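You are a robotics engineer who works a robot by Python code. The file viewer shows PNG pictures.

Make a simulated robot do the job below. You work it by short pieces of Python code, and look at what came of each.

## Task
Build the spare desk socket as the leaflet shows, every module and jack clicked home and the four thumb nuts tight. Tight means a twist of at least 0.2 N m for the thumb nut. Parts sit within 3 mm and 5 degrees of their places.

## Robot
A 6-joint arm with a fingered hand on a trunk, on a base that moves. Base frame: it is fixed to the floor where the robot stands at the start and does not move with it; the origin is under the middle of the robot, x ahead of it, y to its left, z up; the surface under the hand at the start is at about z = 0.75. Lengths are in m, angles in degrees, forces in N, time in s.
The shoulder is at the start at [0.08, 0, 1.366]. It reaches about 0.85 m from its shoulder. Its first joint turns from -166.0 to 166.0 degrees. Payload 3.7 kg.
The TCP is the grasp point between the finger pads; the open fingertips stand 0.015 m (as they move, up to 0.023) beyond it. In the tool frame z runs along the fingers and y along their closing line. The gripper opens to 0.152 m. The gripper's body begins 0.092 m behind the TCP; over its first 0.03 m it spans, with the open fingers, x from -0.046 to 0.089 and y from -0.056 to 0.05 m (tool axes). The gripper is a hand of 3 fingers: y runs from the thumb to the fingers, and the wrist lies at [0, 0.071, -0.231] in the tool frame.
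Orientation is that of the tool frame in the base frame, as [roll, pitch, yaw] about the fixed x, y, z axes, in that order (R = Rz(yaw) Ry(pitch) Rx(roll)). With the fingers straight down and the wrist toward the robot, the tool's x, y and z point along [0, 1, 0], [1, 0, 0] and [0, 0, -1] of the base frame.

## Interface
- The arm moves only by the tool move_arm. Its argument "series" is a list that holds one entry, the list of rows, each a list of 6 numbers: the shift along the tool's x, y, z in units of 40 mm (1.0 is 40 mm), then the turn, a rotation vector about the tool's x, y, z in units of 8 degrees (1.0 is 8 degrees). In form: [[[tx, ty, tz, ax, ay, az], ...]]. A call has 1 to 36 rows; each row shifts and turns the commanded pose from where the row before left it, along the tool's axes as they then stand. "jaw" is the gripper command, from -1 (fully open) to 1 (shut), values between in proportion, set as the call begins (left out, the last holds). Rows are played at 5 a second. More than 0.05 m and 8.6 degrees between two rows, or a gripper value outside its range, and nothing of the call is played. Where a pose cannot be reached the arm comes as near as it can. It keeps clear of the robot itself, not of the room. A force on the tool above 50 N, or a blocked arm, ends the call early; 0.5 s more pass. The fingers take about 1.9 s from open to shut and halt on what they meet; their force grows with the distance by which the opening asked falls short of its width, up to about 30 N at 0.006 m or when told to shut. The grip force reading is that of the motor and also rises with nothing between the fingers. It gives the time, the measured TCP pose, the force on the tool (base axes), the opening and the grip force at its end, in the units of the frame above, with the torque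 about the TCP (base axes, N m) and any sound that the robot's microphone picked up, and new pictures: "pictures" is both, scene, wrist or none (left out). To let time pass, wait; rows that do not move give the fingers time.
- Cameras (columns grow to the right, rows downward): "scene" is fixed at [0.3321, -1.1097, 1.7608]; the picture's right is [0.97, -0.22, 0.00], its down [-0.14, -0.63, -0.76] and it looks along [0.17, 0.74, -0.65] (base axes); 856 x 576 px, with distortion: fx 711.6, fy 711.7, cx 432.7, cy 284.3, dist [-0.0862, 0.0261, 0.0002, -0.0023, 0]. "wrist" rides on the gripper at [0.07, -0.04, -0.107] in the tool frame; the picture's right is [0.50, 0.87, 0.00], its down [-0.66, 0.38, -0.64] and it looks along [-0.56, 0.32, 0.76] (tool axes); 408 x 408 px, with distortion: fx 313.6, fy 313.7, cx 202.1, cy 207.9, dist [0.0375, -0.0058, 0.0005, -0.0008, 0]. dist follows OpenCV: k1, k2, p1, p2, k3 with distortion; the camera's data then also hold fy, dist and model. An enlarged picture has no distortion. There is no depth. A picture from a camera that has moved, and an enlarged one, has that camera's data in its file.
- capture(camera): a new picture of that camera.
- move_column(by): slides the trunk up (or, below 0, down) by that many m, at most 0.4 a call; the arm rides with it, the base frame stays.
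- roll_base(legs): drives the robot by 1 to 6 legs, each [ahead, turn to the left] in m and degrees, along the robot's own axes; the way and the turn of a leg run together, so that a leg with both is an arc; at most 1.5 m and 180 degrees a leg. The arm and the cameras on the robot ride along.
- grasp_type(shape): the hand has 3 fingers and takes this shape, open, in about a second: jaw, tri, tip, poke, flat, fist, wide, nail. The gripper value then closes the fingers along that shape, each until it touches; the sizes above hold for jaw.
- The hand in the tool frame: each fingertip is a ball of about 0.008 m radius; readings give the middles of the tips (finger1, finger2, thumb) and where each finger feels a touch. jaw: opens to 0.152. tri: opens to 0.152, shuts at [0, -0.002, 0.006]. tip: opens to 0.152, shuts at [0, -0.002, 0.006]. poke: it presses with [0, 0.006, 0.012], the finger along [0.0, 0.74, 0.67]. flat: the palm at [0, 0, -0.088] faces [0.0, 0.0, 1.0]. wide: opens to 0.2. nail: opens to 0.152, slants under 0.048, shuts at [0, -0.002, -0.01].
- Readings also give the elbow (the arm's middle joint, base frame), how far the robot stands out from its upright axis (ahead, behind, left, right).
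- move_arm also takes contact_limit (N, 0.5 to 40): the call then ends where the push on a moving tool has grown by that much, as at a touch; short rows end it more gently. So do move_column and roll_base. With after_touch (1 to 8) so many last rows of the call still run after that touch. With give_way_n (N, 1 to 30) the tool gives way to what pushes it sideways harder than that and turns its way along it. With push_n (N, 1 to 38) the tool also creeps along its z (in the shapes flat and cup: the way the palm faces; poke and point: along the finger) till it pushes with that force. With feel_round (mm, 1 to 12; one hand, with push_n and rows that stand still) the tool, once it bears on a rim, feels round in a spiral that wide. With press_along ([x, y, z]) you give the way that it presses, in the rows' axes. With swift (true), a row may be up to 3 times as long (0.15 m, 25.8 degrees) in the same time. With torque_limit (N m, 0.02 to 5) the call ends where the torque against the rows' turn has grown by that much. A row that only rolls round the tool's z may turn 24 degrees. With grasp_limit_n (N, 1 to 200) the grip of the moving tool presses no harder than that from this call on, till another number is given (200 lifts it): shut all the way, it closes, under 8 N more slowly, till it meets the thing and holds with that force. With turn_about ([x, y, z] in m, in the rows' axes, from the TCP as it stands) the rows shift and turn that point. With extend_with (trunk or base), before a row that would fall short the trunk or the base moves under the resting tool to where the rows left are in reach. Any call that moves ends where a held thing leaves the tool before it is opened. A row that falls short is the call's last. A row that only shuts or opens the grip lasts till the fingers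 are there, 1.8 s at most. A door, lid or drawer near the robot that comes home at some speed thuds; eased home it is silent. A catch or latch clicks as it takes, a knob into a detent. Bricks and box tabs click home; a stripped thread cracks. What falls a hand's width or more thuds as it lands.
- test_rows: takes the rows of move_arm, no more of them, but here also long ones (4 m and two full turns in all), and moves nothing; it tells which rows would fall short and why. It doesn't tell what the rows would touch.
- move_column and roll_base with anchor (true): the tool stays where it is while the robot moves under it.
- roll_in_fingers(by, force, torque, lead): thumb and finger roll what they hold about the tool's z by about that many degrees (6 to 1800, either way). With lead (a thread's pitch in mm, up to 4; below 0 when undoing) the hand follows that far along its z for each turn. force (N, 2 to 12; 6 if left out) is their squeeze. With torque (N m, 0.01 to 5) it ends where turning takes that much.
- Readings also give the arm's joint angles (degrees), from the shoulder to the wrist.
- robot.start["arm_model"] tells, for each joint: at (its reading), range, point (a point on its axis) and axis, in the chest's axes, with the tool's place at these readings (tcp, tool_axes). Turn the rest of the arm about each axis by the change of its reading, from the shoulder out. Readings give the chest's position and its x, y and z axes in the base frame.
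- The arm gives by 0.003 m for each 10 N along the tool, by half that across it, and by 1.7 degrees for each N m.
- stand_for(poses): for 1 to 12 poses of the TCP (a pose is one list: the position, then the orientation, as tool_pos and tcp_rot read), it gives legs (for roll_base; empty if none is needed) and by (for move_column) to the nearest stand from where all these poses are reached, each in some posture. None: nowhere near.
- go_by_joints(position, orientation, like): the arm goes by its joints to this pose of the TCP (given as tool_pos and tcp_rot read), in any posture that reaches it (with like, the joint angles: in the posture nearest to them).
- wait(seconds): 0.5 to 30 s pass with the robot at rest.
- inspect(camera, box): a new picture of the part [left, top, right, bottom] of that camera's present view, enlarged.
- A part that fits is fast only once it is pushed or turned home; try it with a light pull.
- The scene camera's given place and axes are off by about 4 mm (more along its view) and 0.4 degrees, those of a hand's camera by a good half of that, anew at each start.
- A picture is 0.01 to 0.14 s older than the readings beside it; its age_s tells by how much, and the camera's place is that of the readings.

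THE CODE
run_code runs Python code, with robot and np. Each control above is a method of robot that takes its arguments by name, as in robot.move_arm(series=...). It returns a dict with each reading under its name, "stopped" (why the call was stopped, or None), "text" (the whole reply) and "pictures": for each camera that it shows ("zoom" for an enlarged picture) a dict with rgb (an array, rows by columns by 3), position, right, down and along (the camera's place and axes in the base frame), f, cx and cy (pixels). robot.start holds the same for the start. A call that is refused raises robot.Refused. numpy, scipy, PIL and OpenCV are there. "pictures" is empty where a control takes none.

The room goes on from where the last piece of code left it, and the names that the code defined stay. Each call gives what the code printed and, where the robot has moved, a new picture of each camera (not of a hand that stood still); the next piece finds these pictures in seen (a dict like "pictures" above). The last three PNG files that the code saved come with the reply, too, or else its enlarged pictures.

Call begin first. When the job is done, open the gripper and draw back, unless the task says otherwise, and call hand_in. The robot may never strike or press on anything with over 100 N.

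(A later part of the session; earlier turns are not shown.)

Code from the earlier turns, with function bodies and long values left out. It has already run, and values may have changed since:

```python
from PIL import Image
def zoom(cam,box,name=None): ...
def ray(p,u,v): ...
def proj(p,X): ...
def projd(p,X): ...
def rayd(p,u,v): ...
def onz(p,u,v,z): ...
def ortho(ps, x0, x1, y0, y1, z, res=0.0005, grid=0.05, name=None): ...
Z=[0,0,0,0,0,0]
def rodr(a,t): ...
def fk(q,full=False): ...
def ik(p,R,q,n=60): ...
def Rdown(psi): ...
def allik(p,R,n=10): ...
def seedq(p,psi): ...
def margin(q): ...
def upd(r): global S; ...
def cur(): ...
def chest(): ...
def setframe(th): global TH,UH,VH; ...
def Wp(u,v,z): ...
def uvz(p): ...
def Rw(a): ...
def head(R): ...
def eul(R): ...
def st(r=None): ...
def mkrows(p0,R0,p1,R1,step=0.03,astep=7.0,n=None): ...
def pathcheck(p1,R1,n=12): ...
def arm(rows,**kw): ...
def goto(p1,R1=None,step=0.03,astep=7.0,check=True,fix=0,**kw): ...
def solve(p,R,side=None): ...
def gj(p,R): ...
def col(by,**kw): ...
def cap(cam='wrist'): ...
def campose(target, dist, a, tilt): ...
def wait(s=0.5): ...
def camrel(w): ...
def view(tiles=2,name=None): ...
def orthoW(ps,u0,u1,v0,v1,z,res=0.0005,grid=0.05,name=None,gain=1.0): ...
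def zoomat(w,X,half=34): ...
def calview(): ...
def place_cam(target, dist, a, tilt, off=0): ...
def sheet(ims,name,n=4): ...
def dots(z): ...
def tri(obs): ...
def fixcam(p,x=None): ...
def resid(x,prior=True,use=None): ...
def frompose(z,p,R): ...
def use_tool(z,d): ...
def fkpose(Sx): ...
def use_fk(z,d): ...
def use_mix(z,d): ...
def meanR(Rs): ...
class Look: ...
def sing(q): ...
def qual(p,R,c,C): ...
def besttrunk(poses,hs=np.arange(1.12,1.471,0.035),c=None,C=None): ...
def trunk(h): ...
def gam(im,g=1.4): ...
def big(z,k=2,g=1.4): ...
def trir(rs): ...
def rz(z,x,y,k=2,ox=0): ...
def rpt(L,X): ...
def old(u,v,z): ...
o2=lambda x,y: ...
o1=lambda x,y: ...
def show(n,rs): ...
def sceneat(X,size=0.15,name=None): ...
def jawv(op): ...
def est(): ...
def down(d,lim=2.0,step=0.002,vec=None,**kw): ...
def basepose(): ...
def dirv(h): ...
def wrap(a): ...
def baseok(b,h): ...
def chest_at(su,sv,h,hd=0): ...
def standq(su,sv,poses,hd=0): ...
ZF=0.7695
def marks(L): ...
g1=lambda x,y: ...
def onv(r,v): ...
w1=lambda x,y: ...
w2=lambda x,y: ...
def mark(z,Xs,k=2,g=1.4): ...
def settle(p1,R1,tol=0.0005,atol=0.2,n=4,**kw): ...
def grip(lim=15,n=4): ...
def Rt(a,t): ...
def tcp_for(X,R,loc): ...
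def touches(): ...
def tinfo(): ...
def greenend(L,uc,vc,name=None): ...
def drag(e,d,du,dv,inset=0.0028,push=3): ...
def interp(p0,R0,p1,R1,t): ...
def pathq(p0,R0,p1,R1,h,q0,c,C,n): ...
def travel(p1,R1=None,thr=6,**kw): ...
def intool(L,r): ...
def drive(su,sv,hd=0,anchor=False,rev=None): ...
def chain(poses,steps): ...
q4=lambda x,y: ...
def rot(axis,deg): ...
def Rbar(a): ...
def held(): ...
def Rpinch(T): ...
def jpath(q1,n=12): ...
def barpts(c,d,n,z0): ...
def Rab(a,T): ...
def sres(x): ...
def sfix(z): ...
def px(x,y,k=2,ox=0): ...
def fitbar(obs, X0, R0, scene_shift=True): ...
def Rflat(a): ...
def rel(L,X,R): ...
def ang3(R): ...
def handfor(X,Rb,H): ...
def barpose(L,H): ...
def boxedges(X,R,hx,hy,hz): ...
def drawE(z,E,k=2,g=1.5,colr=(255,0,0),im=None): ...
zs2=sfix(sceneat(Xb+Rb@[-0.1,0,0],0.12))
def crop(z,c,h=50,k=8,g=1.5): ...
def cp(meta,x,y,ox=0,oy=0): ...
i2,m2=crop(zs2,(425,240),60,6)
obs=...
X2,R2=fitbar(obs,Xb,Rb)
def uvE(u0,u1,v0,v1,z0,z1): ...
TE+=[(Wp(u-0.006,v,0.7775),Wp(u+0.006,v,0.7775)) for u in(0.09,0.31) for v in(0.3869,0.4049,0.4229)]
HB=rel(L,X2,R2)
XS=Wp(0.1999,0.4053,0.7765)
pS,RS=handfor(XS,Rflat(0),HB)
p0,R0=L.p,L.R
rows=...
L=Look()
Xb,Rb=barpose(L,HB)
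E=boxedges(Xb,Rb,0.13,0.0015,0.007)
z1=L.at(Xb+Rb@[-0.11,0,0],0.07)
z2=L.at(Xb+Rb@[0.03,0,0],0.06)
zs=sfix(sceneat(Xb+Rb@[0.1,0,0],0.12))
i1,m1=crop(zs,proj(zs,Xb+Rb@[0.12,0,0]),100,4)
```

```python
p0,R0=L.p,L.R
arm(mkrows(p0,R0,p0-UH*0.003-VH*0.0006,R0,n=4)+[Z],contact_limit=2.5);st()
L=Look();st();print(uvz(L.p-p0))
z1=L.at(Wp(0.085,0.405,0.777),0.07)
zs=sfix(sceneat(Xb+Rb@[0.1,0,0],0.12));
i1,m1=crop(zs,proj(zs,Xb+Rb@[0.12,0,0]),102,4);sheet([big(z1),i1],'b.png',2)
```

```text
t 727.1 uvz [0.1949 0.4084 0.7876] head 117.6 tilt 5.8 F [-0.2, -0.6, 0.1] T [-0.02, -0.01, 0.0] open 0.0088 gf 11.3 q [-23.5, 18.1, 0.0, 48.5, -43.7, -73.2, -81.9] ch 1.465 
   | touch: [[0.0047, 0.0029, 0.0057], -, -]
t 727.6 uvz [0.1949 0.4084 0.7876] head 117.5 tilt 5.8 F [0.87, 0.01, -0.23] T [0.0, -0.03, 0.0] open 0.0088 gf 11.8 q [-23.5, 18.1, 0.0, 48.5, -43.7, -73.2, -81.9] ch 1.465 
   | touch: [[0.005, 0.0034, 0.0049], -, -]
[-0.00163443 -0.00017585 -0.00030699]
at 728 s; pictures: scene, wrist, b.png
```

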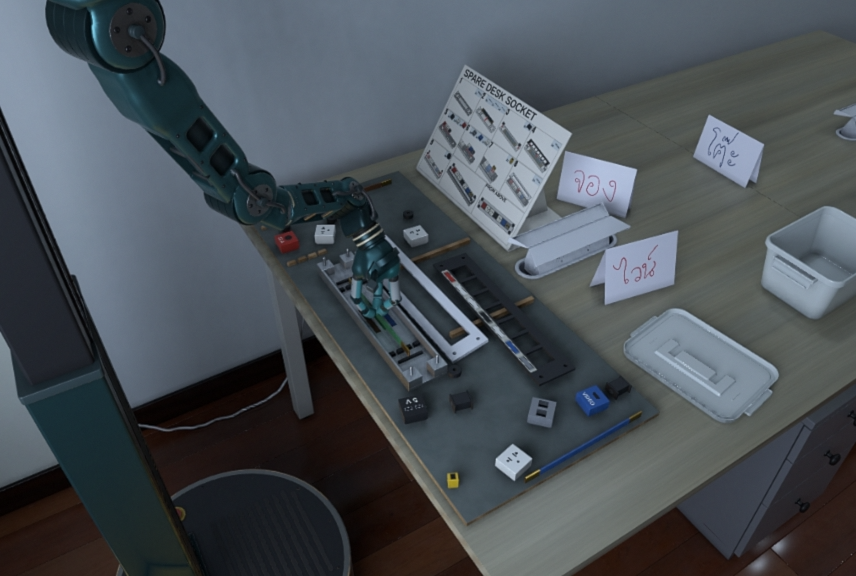

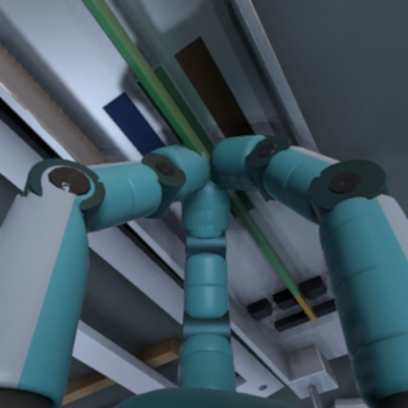

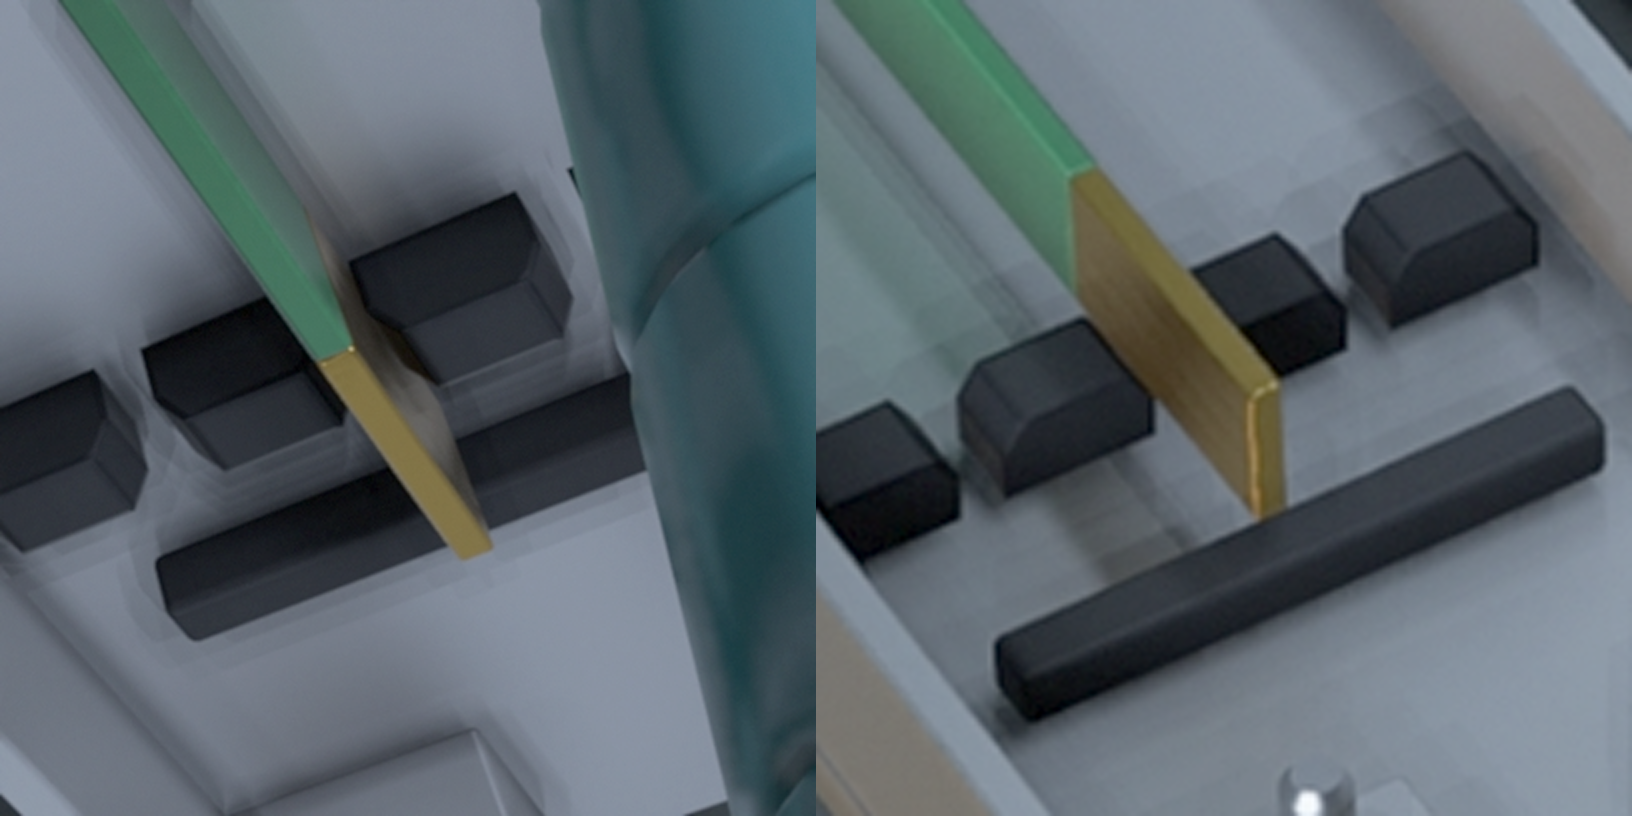

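```python
p0,R0=L.p,L.R
arm(mkrows(p0,R0,p0-UH*0.0012-[0,0,0.004],R0,n=4)+[Z],contact_limit=2.5);st();tinfo()
L=Look();st();print(uvz(L.p-p0))
z1=L.at(Wp(0.085,0.405,0.777),0.07)
zs=sfix(sceneat(Xb+Rb@[0.1,0,0],0.12));
i1,m1=crop(zs,proj(zs,Xb+Rb@[0.12,0,0]),102,4);sheet([big(z1),i1],'b.png',2)
```

```text
t 728.9 uvz [0.1939 0.409  0.7872] head 117.6 tilt 5.7 F [0.2, 0.1, -0.2] T [0.01, -0.02, -0.03] open 0.0092 gf 14.4 q [-23.6, 18.5, 0.0, 47.4, -43.7, -72.8, -81.4] ch 1.465 STOP:stopped in row 4: the force on the tool changed by as much as was asked; the commanded pose now lies on the row's line, as far along as the tool got
   | touch: [[0.0055, 0.0034, 0.0046], -, -]
   | stopped in row 4: the force on the tool changed by as much as was asked; the commanded pose now lies on the row's line, as far along as the tool got
  finger 0 touch uvz [0.1939 0.4015 0.782 ] from ball mm [-0.5  4.   0.1]
t 729.4 uvz [0.194  0.409  0.7873] head 117.6 tilt 5.7 F [0.79, -0.05, -0.05] T [0.0, 0.0, 0.01] open 0.0092 gf 11.7 q [-23.6, 18.5, 0.0, 47.4, -43.8, -72.8, -81.4] ch 1.465 
   | touch: [[0.005, 0.0026, 0.0052], -, -]
[-0.00085356  0.00042004 -0.00064072]
at 729 s; pictures: scene, wrist, b.png
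```

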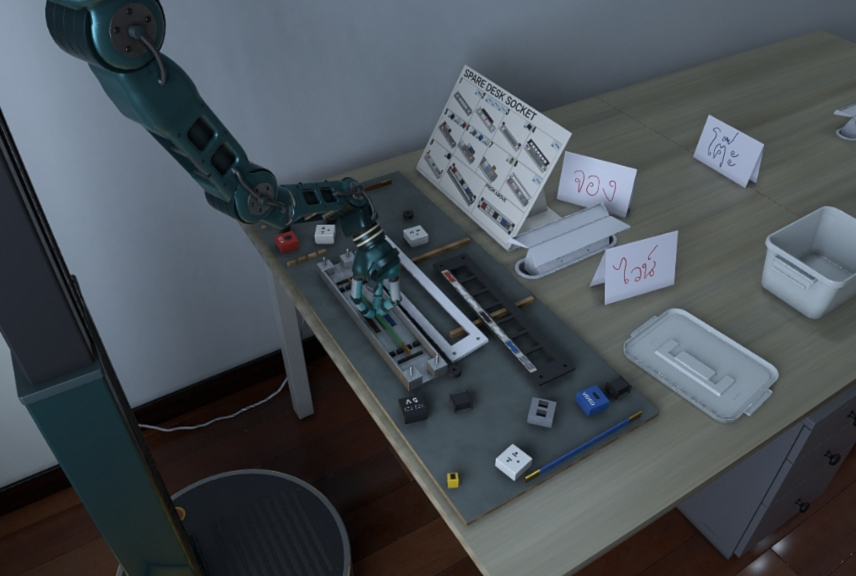

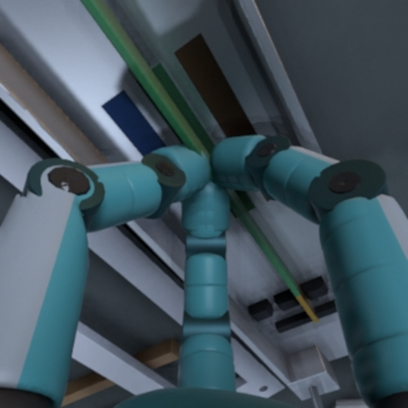

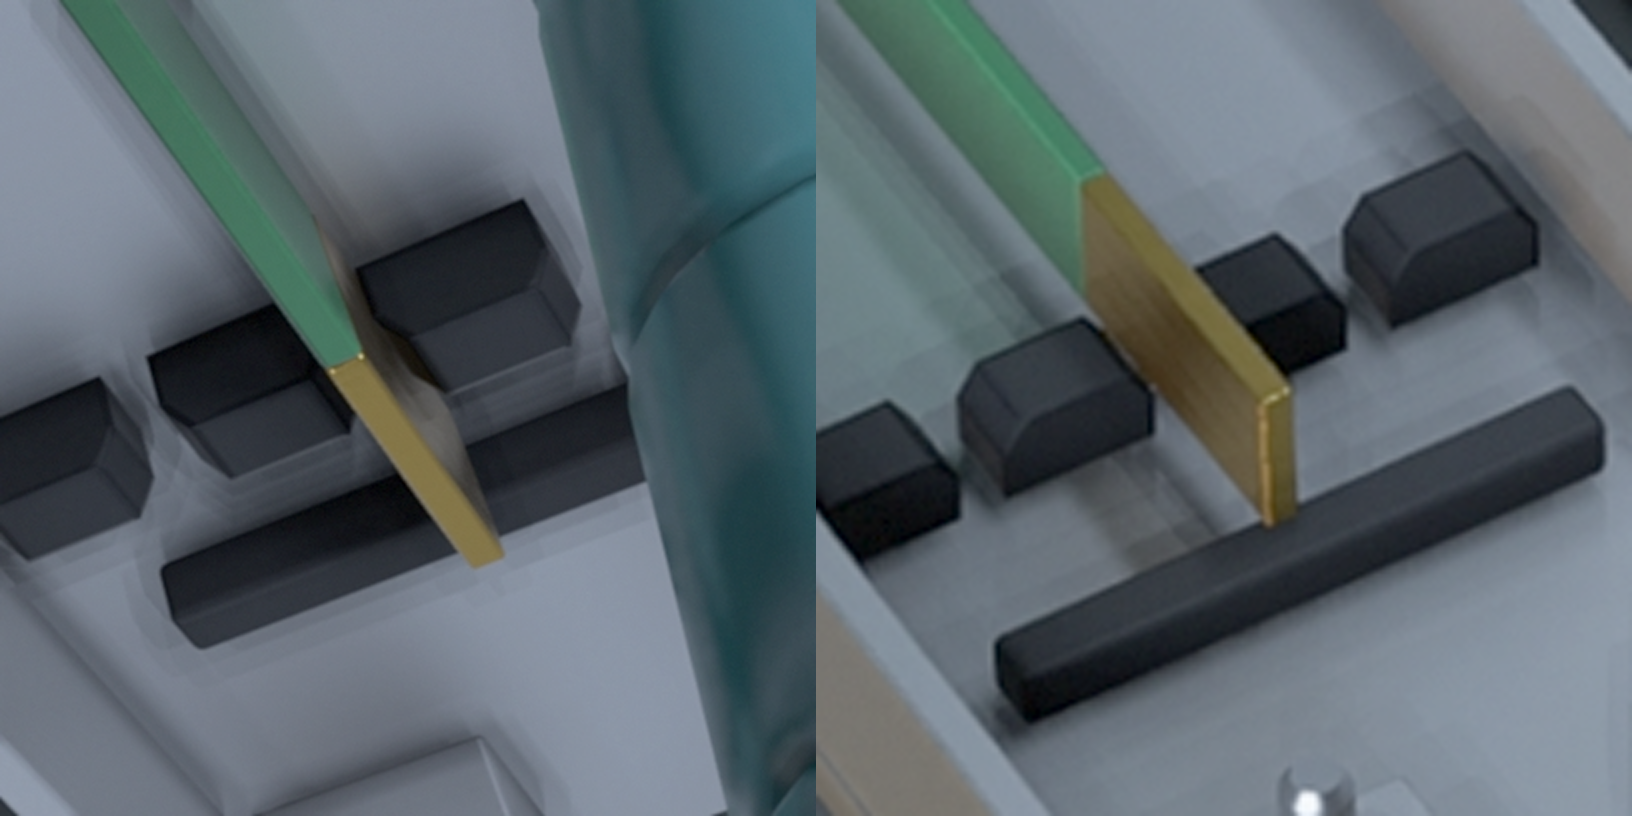

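```python
p0,R0=L.p,L.R
arm(mkrows(p0,R0,p0-UH*0.003-VH*0.0005,R0,n=4)+[Z],contact_limit=2.0);st()
L=Look();print(uvz(L.p-p0))
zs=sfix(sceneat(Xb+Rb@[0.1,0,0],0.12));i0,m1=crop(zs,proj(zs,Xb+Rb@[0.12,0,0]),102,4)
p0,R0=L.p,L.R
arm(mkrows(p0,R0,p0-[0,0,0.004],R0,n=4)+[Z],contact_limit=2.5);st();tinfo()
L=Look();st();print(uvz(L.p-p0))
z1=L.at(Wp(0.085,0.405,0.777),0.07)
zs=sfix(sceneat(Xb+Rb@[0.1,0,0],0.12));
i1,m1=crop(zs,proj(zs,Xb+Rb@[0.12,0,0]),102,4);sheet([i0,i1,big(z1)],'b.png',2)
```

```text
t 730.6 uvz [0.1934 0.4083 0.7852] head 117.5 tilt 5.7 F [1.3, 1.4, 0.0] T [0.04, -0.04, 0.01] open 0.0096 gf 17.2 q [-23.7, 18.4, 0.0, 47.7, -43.7, -72.9, -81.4] ch 1.465 STOP:stopped in row 3: the force on the tool changed by as much as was asked; the commanded pose now lies on the row's line, as far along as the tool got
   | touch: [[0.0054, 0.0025, 0.0048], -, -]
   | stopped in row 3: the force on the tool changed by as much as was asked; the commanded pose now lies on the row's line, as far along as the tool got
[-0.00060425 -0.00030328 -0.00067715]
t 732.3 uvz [0.1928 0.4092 0.7856] head 117.5 tilt 5.7 F [1.5, 1.6, 0.7] T [0.01, -0.01, -0.02] open 0.0099 gf 16.8 q [-23.6, 18.7, 0.0, 47.0, -43.8, -72.6, -81.2] ch 1.465 STOP:stopped in row 4: the force on the tool changed by as much as was asked; the commanded pose now lies on the row's line, as far along as the tool got
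   | touch: [[0.0055, 0.0027, 0.0044], -, -]
   | stopped in row 4: the force on the tool changed by as much as was asked; the commanded pose now lies on the row's line, as far along as the tool got
  finger 0 touch uvz [0.1939 0.4024 0.7813] from ball mm [0.1 4.4 0.4]
t 732.8 uvz [0.1932 0.4091 0.7859] head 117.5 tilt 5.7 F [1.26, 1.36, 0.85] T [-0.03, -0.04, 0.02] open 0.0093 gf 12.1 q [-23.6, 18.6, 0.0, 47.3, -43.8, -72.7, -81.3] ch 1.465 
   | touch: [[0.0053, 0.0028, 0.0059], -, [0.0008, -0.0027, 0.0031]]
[ 3.63044113e-04  8.72356083e-04 -8.74606733e-05]
at 733 s; pictures: scene, wrist, b.png
```

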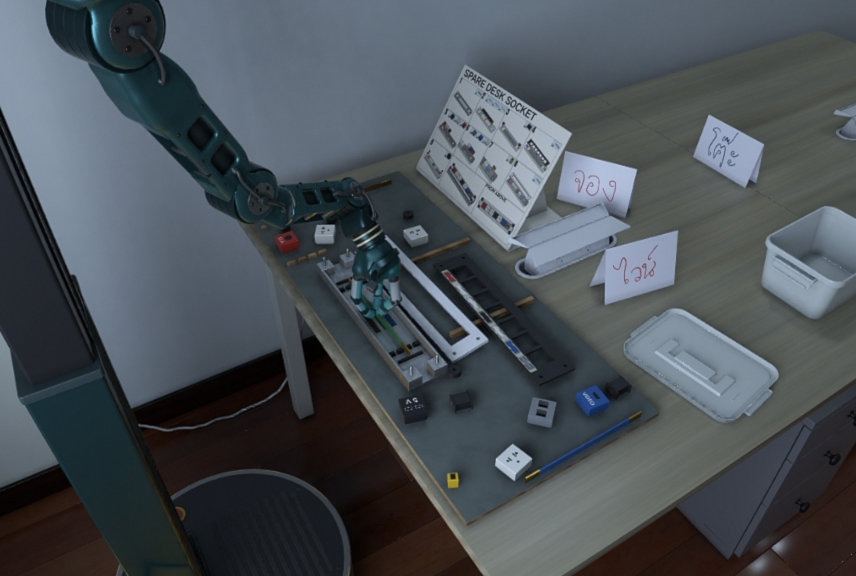

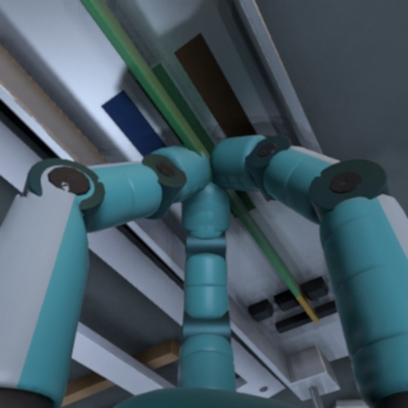

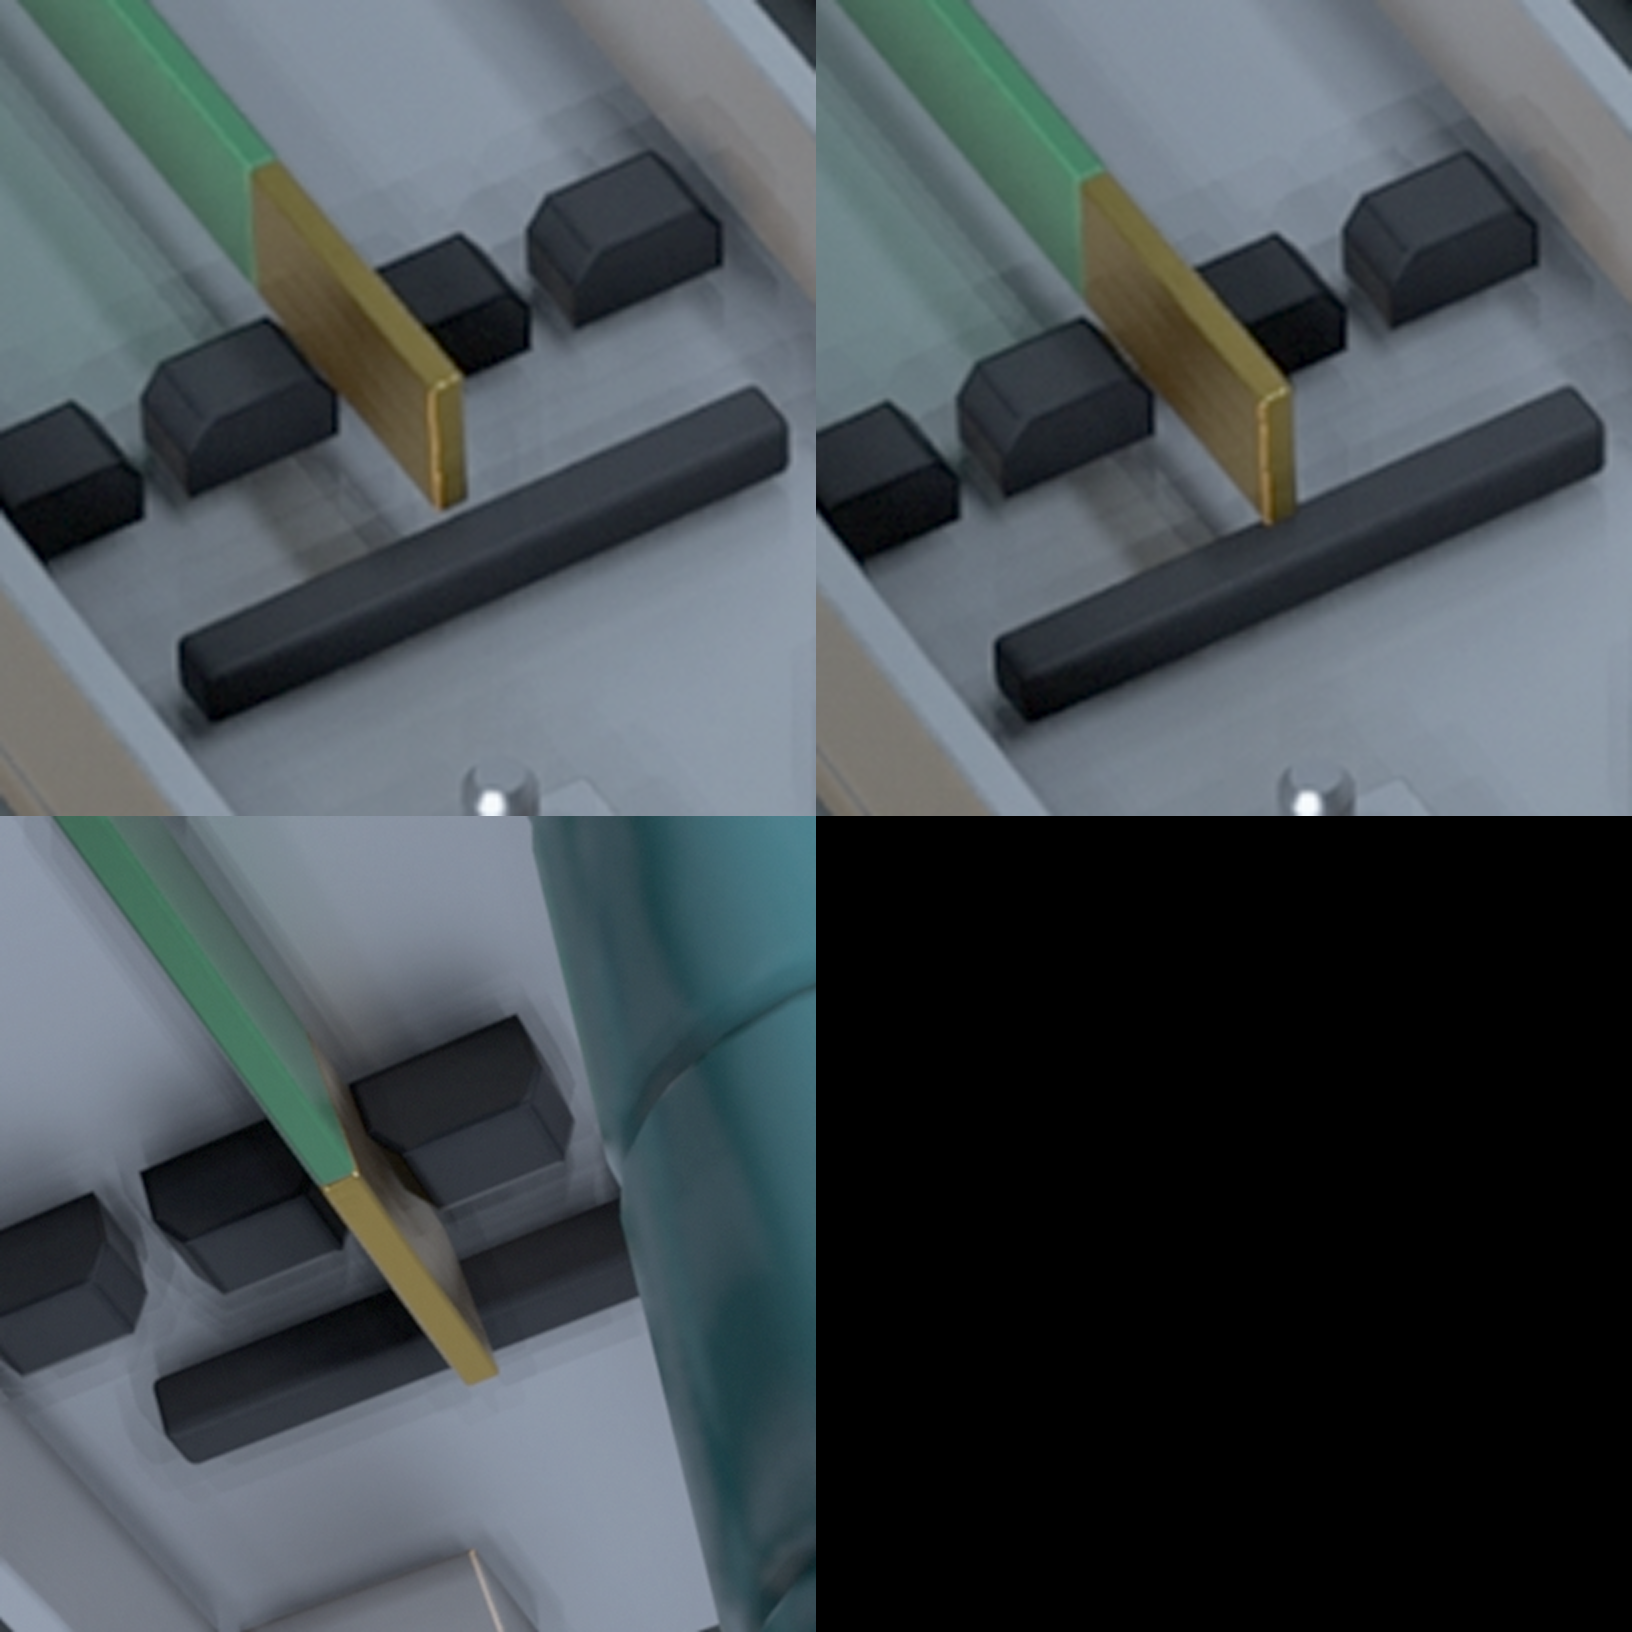

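```python
p0,R0=L.p,L.R
arm(mkrows(p0,R0,p0-UH*0.001+[0,0,0.002],R0,n=3)+[Z]);st()
L=Look();print(uvz(L.p-p0));st()
zs=sfix(sceneat(Xb+Rb@[0.1,0,0],0.12));i0,m1=crop(zs,proj(zs,Xb+Rb@[0.12,0,0]),102,4)
z1=L.at(Wp(0.085,0.405,0.777),0.07)
sheet([i0,big(z1)],'b.png',2)
```

```text
t 733.8 uvz [0.1926 0.4074 0.7859] head 117.6 tilt 5.8 F [2.1, 0.3, -0.5] T [0.0, 0.0, -0.04] open 0.0087 gf 12.4 q [-23.8, 18.3, 0.0, 48.1, -43.7, -73.2, -81.5] ch 1.465 
   | touch: [[0.0055, 0.0029, 0.0044], -, -]
[-0.00071186 -0.00110201  0.00109956]
t 734.3 uvz [0.1926 0.4074 0.7859] head 117.6 tilt 5.8 F [1.76, 0.12, 0.39] T [0.01, -0.03, -0.02] open 0.0087 gf 12.0 q [-23.8, 18.3, 0.0, 48.1, -43.7, -73.2, -81.5] ch 1.465 
   | touch: [[0.0056, 0.0027, 0.0048], -, -]
at 734 s; pictures: scene, wrist, b.png
```

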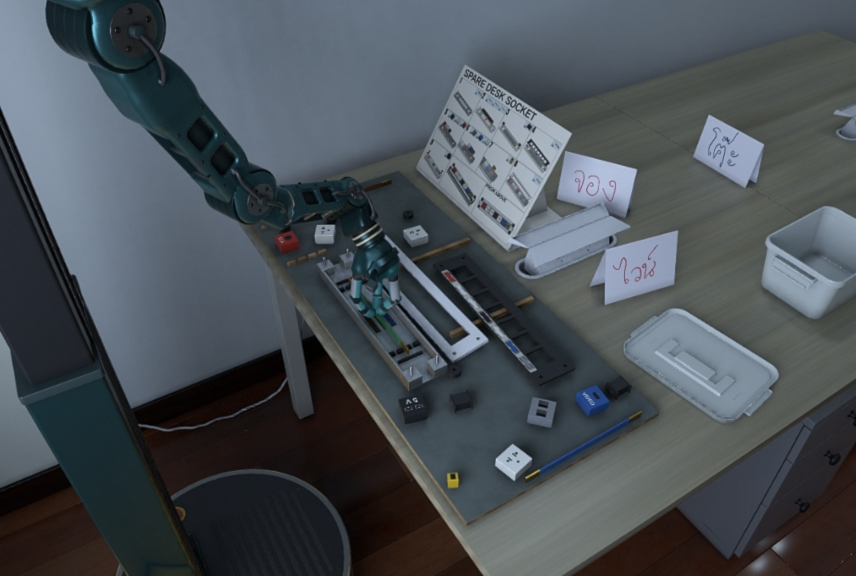

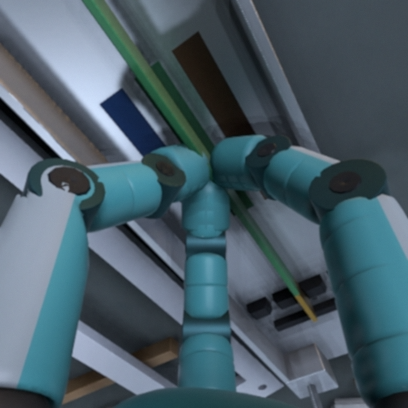

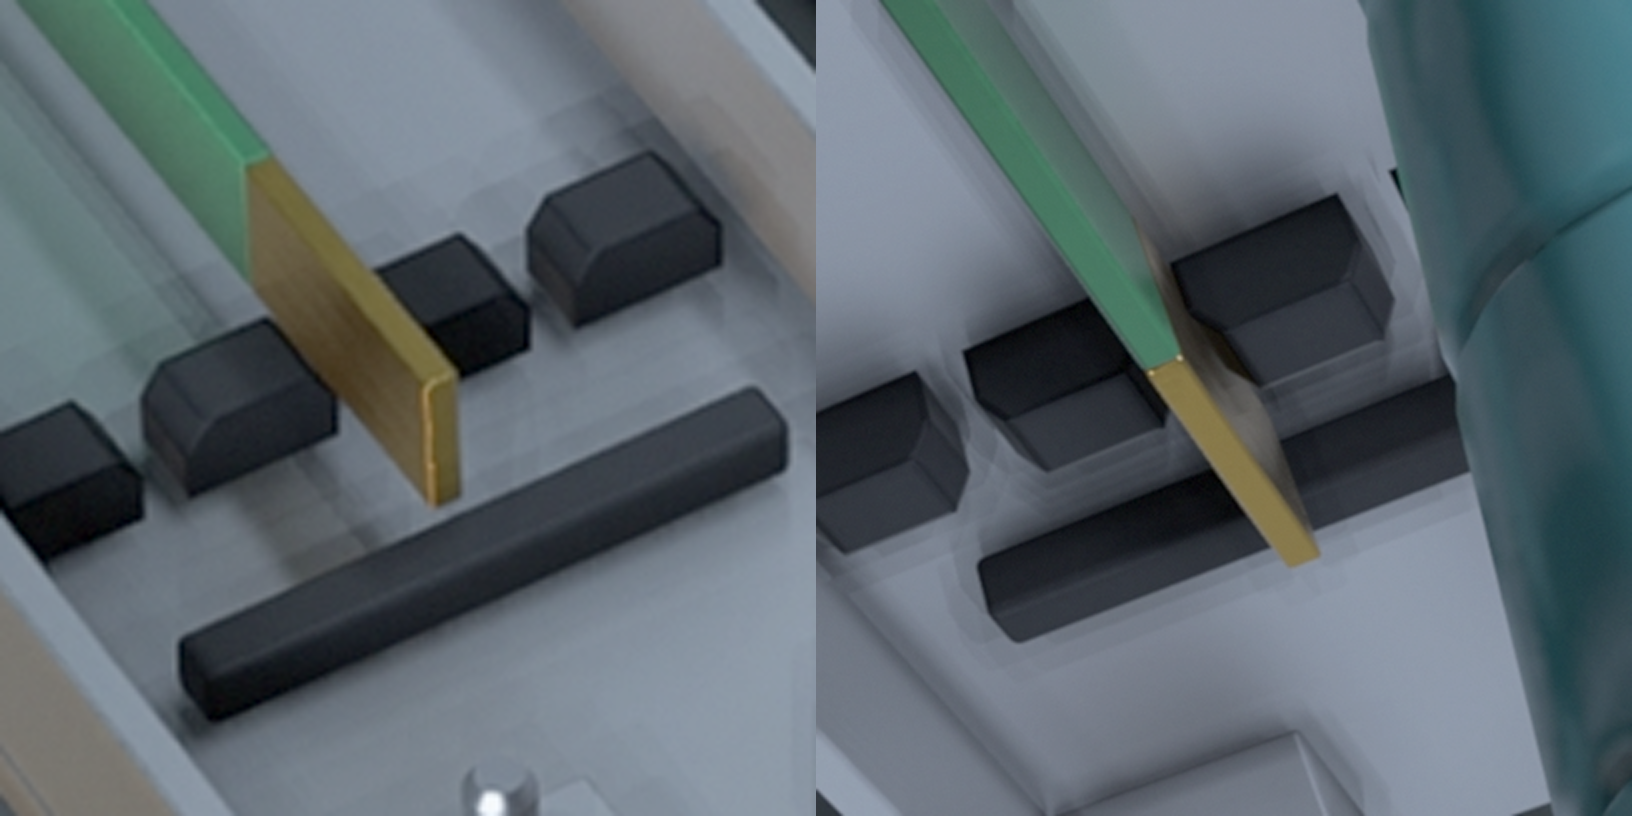

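```python
arm([Z]*4,jaw=jawv(0.016));st()
L=Look();st()
zs=sfix(sceneat(Xb+Rb@[0.1,0,0],0.12));i0,m1=crop(zs,proj(zs,Xb+Rb@[0.12,0,0]),102,4)
z1=L.at(Wp(0.085,0.405,0.777),0.07)
sheet([i0,big(z1)],'b.png',2)
```

```text
t 735.7 uvz [0.1936 0.4084 0.7871] head 117.7 tilt 5.7 F [0.55, -0.15, 0.0] T [-0.01, -0.01, 0.0] open 0.0159 gf 0.2 q [-23.8, 18.3, 0.0, 48.1, -43.6, -73.2, -81.6] ch 1.465 
t 736.2 uvz [0.1936 0.4085 0.7872] head 117.7 tilt 5.7 F [0.05, 0.15, 0.14] T [-0.01, -0.02, 0.02] open 0.0159 gf 0.0 q [-23.8, 18.3, 0.0, 48.1, -43.6, -73.2, -81.6] ch 1.465
at 736 s; pictures: scene, wrist, b.png
```

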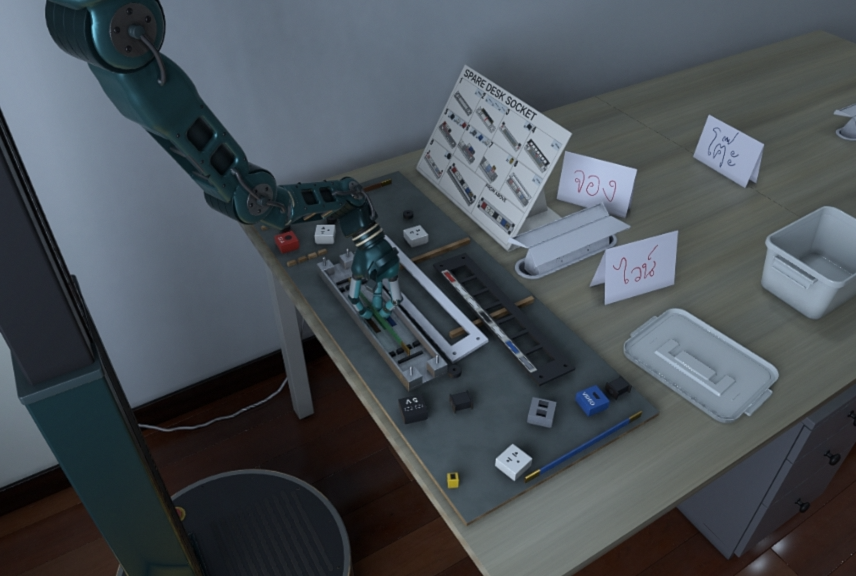

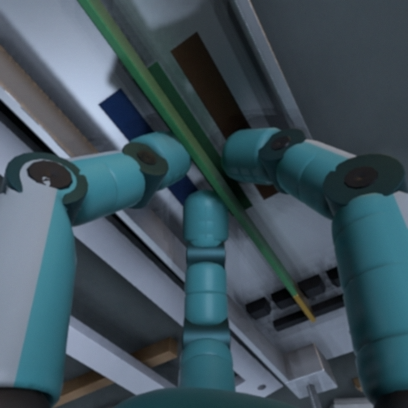

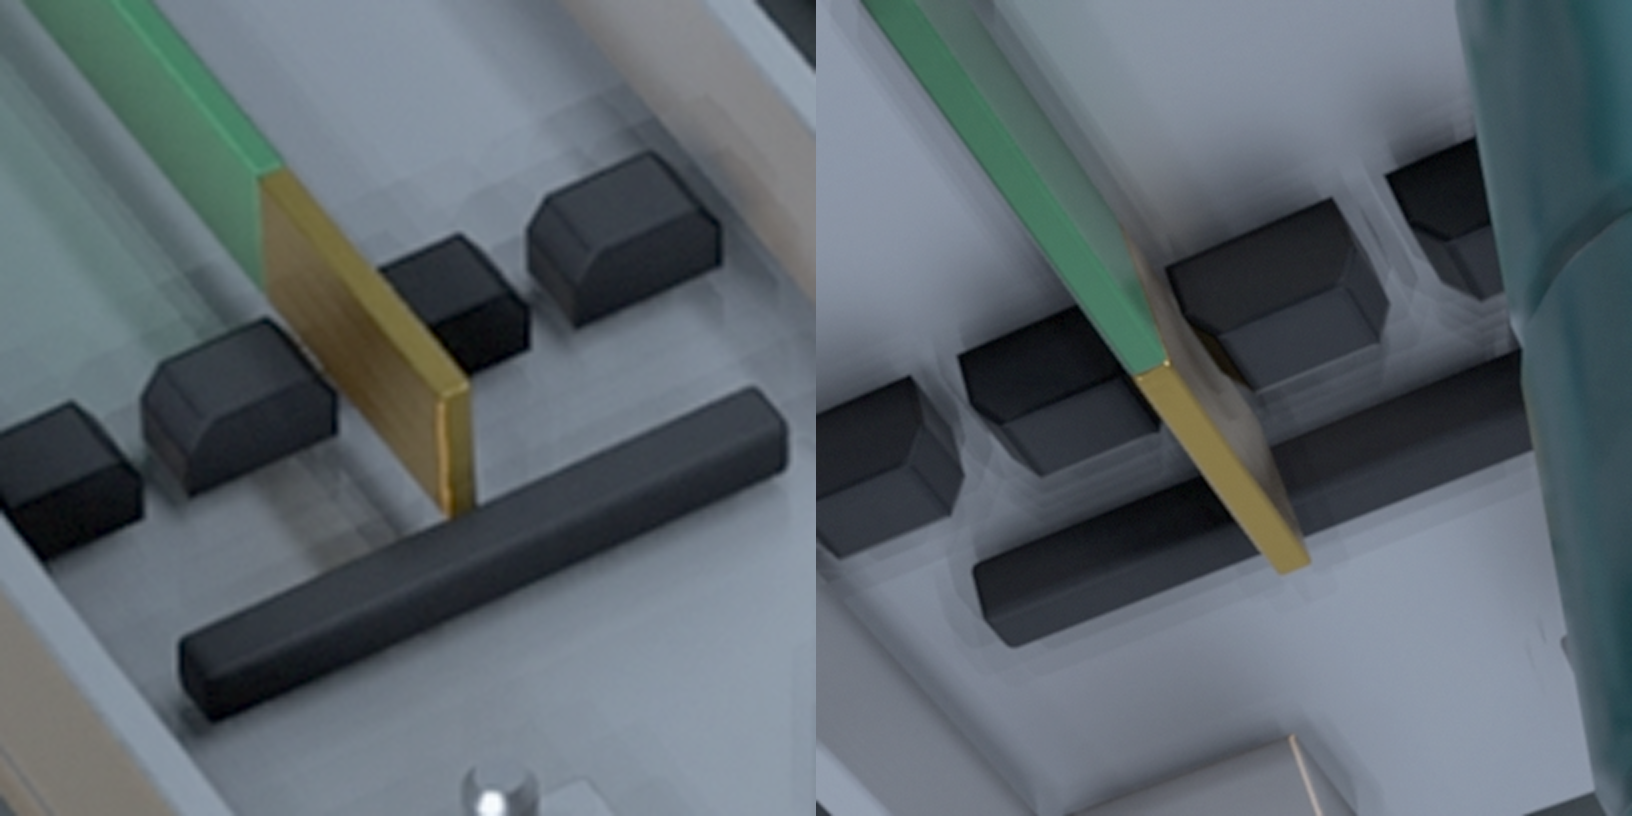

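```python
p0,R0=cur();goto(p0+[0,0,0.06],R0,step=0.01);st()
arm([Z]*3,jaw=jawv(0.10))
p,R=place_cam(Wp(0.325,0.405,0.775),0.17,125,28,10);print(uvz(p),qual(p,R,*chest())[0])
travel(p,R);L1=Look();st()
za=L1.at(Wp(0.325,0.405,0.775),0.06)
p,R=place_cam(Wp(0.075,0.405,0.775),0.17,140,28,10);print(uvz(p),qual(p,R,*chest())[0])
travel(p,R);L2=Look();st()
zb=L2.at(Wp(0.075,0.405,0.775),0.06)
sheet([big(za),big(zb)],'a.png',2)
```

```text
t 737.8 uvz [0.1936 0.4067 0.847 ] head 117.7 tilt 5.6 F [0.3, -0.4, -0.2] T [-0.01, 0.04, -0.02] open 0.0159 gf 0.1 q [-23.8, 12.4, 0.0, 71.3, -41.5, -86.0, -93.4] ch 1.465 
[0.31150267 0.41206088 0.81259256] 18.495223380894963
t 741.6 uvz [0.3109 0.4125 0.8137] head 129.2 tilt 27.3 F [-9.8, 0.12, 12.72] T [0.84, 0.17, 0.67] open 0.0983 gf 0.1 q [-16.2, 22.7, 0.0, 36.9, -62.4, -72.1, -93.0] ch 1.465 
   | touch: [-, [-0.064, 0.0322, -0.0086], -]
[0.06013509 0.40832692 0.81259256] -1
t 746.4 uvz [0.064  0.4129 0.8147] head 142.2 tilt 28.3 F [2.66, -13.07, 13.67] T [0.45, 0.1, 0.03] open 0.0941 gf 0.0 q [-48.0, 37.8, 0.0, 32.6, -55.4, -93.1, -93.5] ch 1.368 
   | touch: [-, [-0.0517, 0.0312, -0.0015], -]
at 746 s; pictures: scene, wrist, a.png
```

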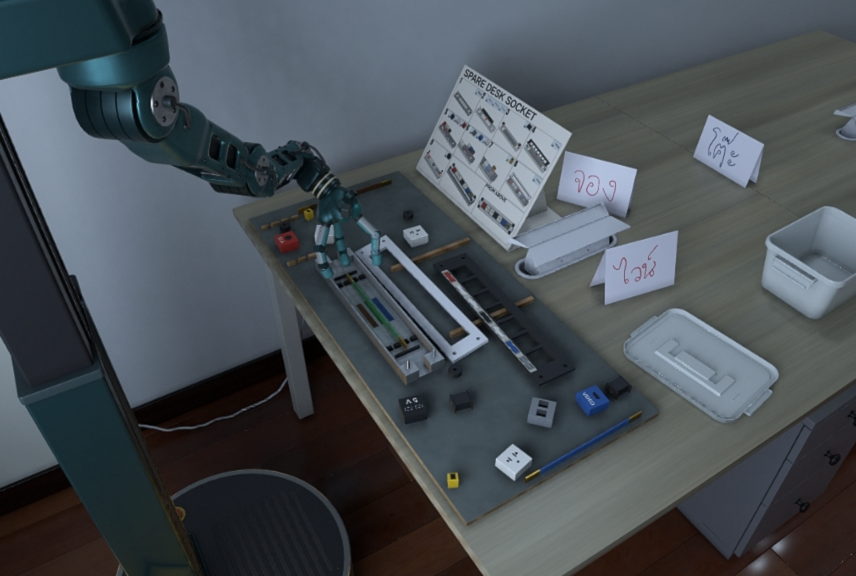

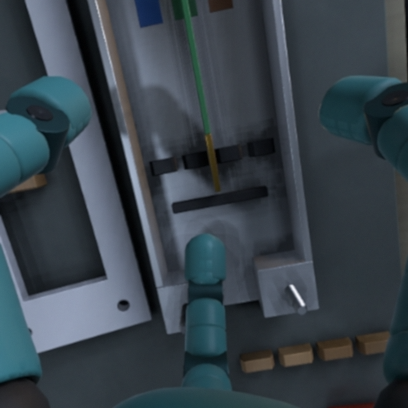

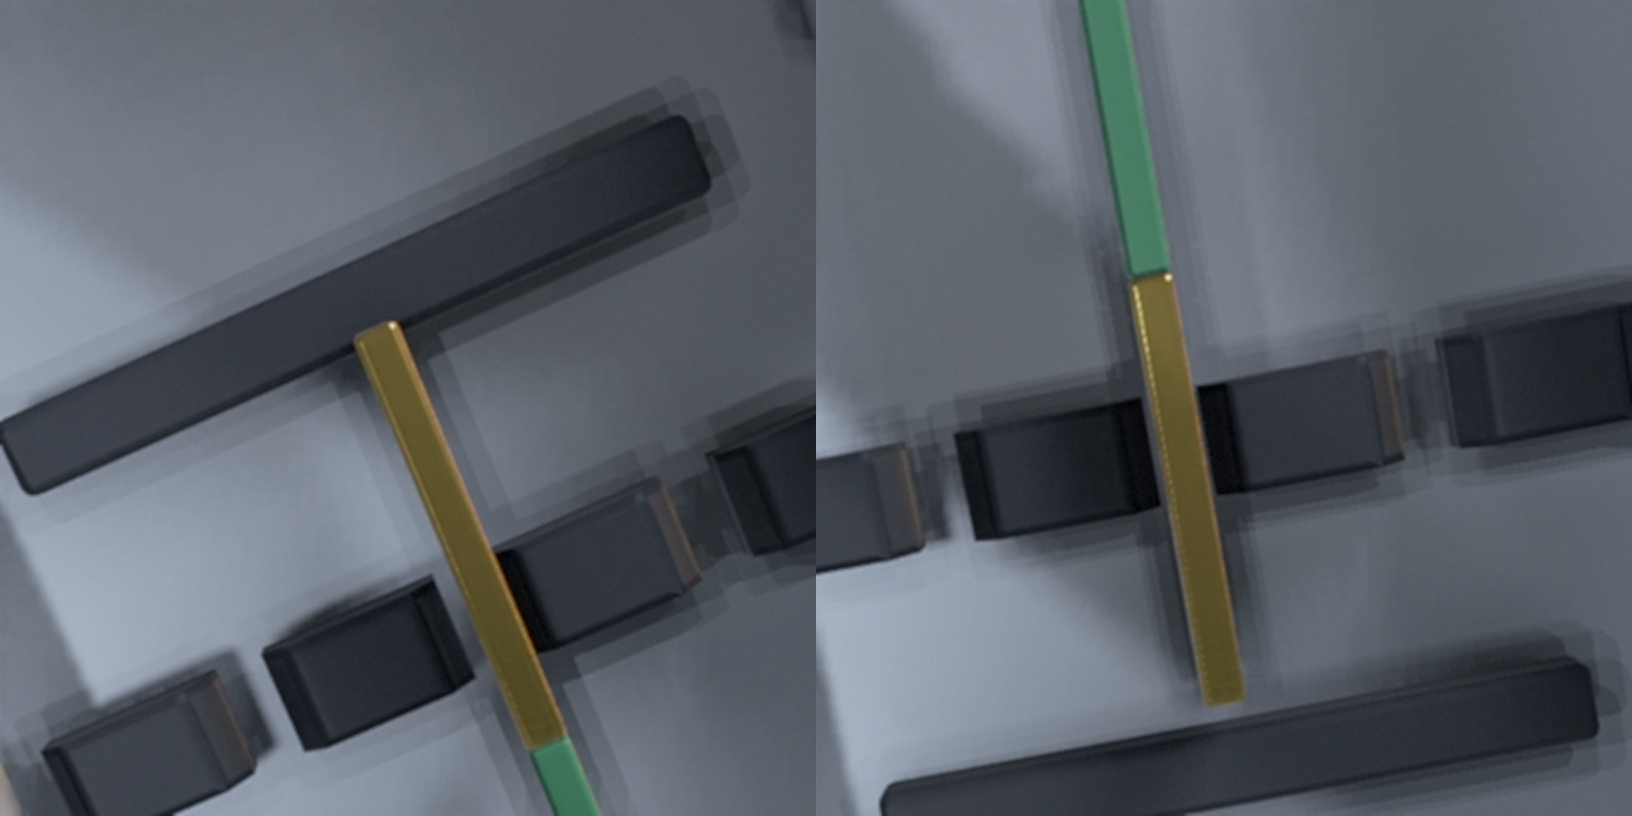

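```python
tinfo()
p0,R0=cur();goto(p0+[0,0,0.06],R0,step=0.01,check=False);st()
zs=sfix(sceneat(Wp(0.2,0.405,0.78),0.36))
Image.fromarray(drawE(zs,TE,2)).save('a.png')
```

```text
finger 1 touch uvz [0.0114 0.4222 0.7877] from ball mm [-16.6   2.1  -0. ]
t 748.0 uvz [0.0609 0.4108 0.8695] head 142.5 tilt 28.4 F [0.9, 0.1, 0.4] T [-0.01, -0.04, 0.01] open 0.1038 gf 0.0 q [-48.4, 31.8, 0.0, 57.0, -57.4, -103.4, -108.8] ch 1.367
at 748 s; pictures: scene, wrist, a.png
```

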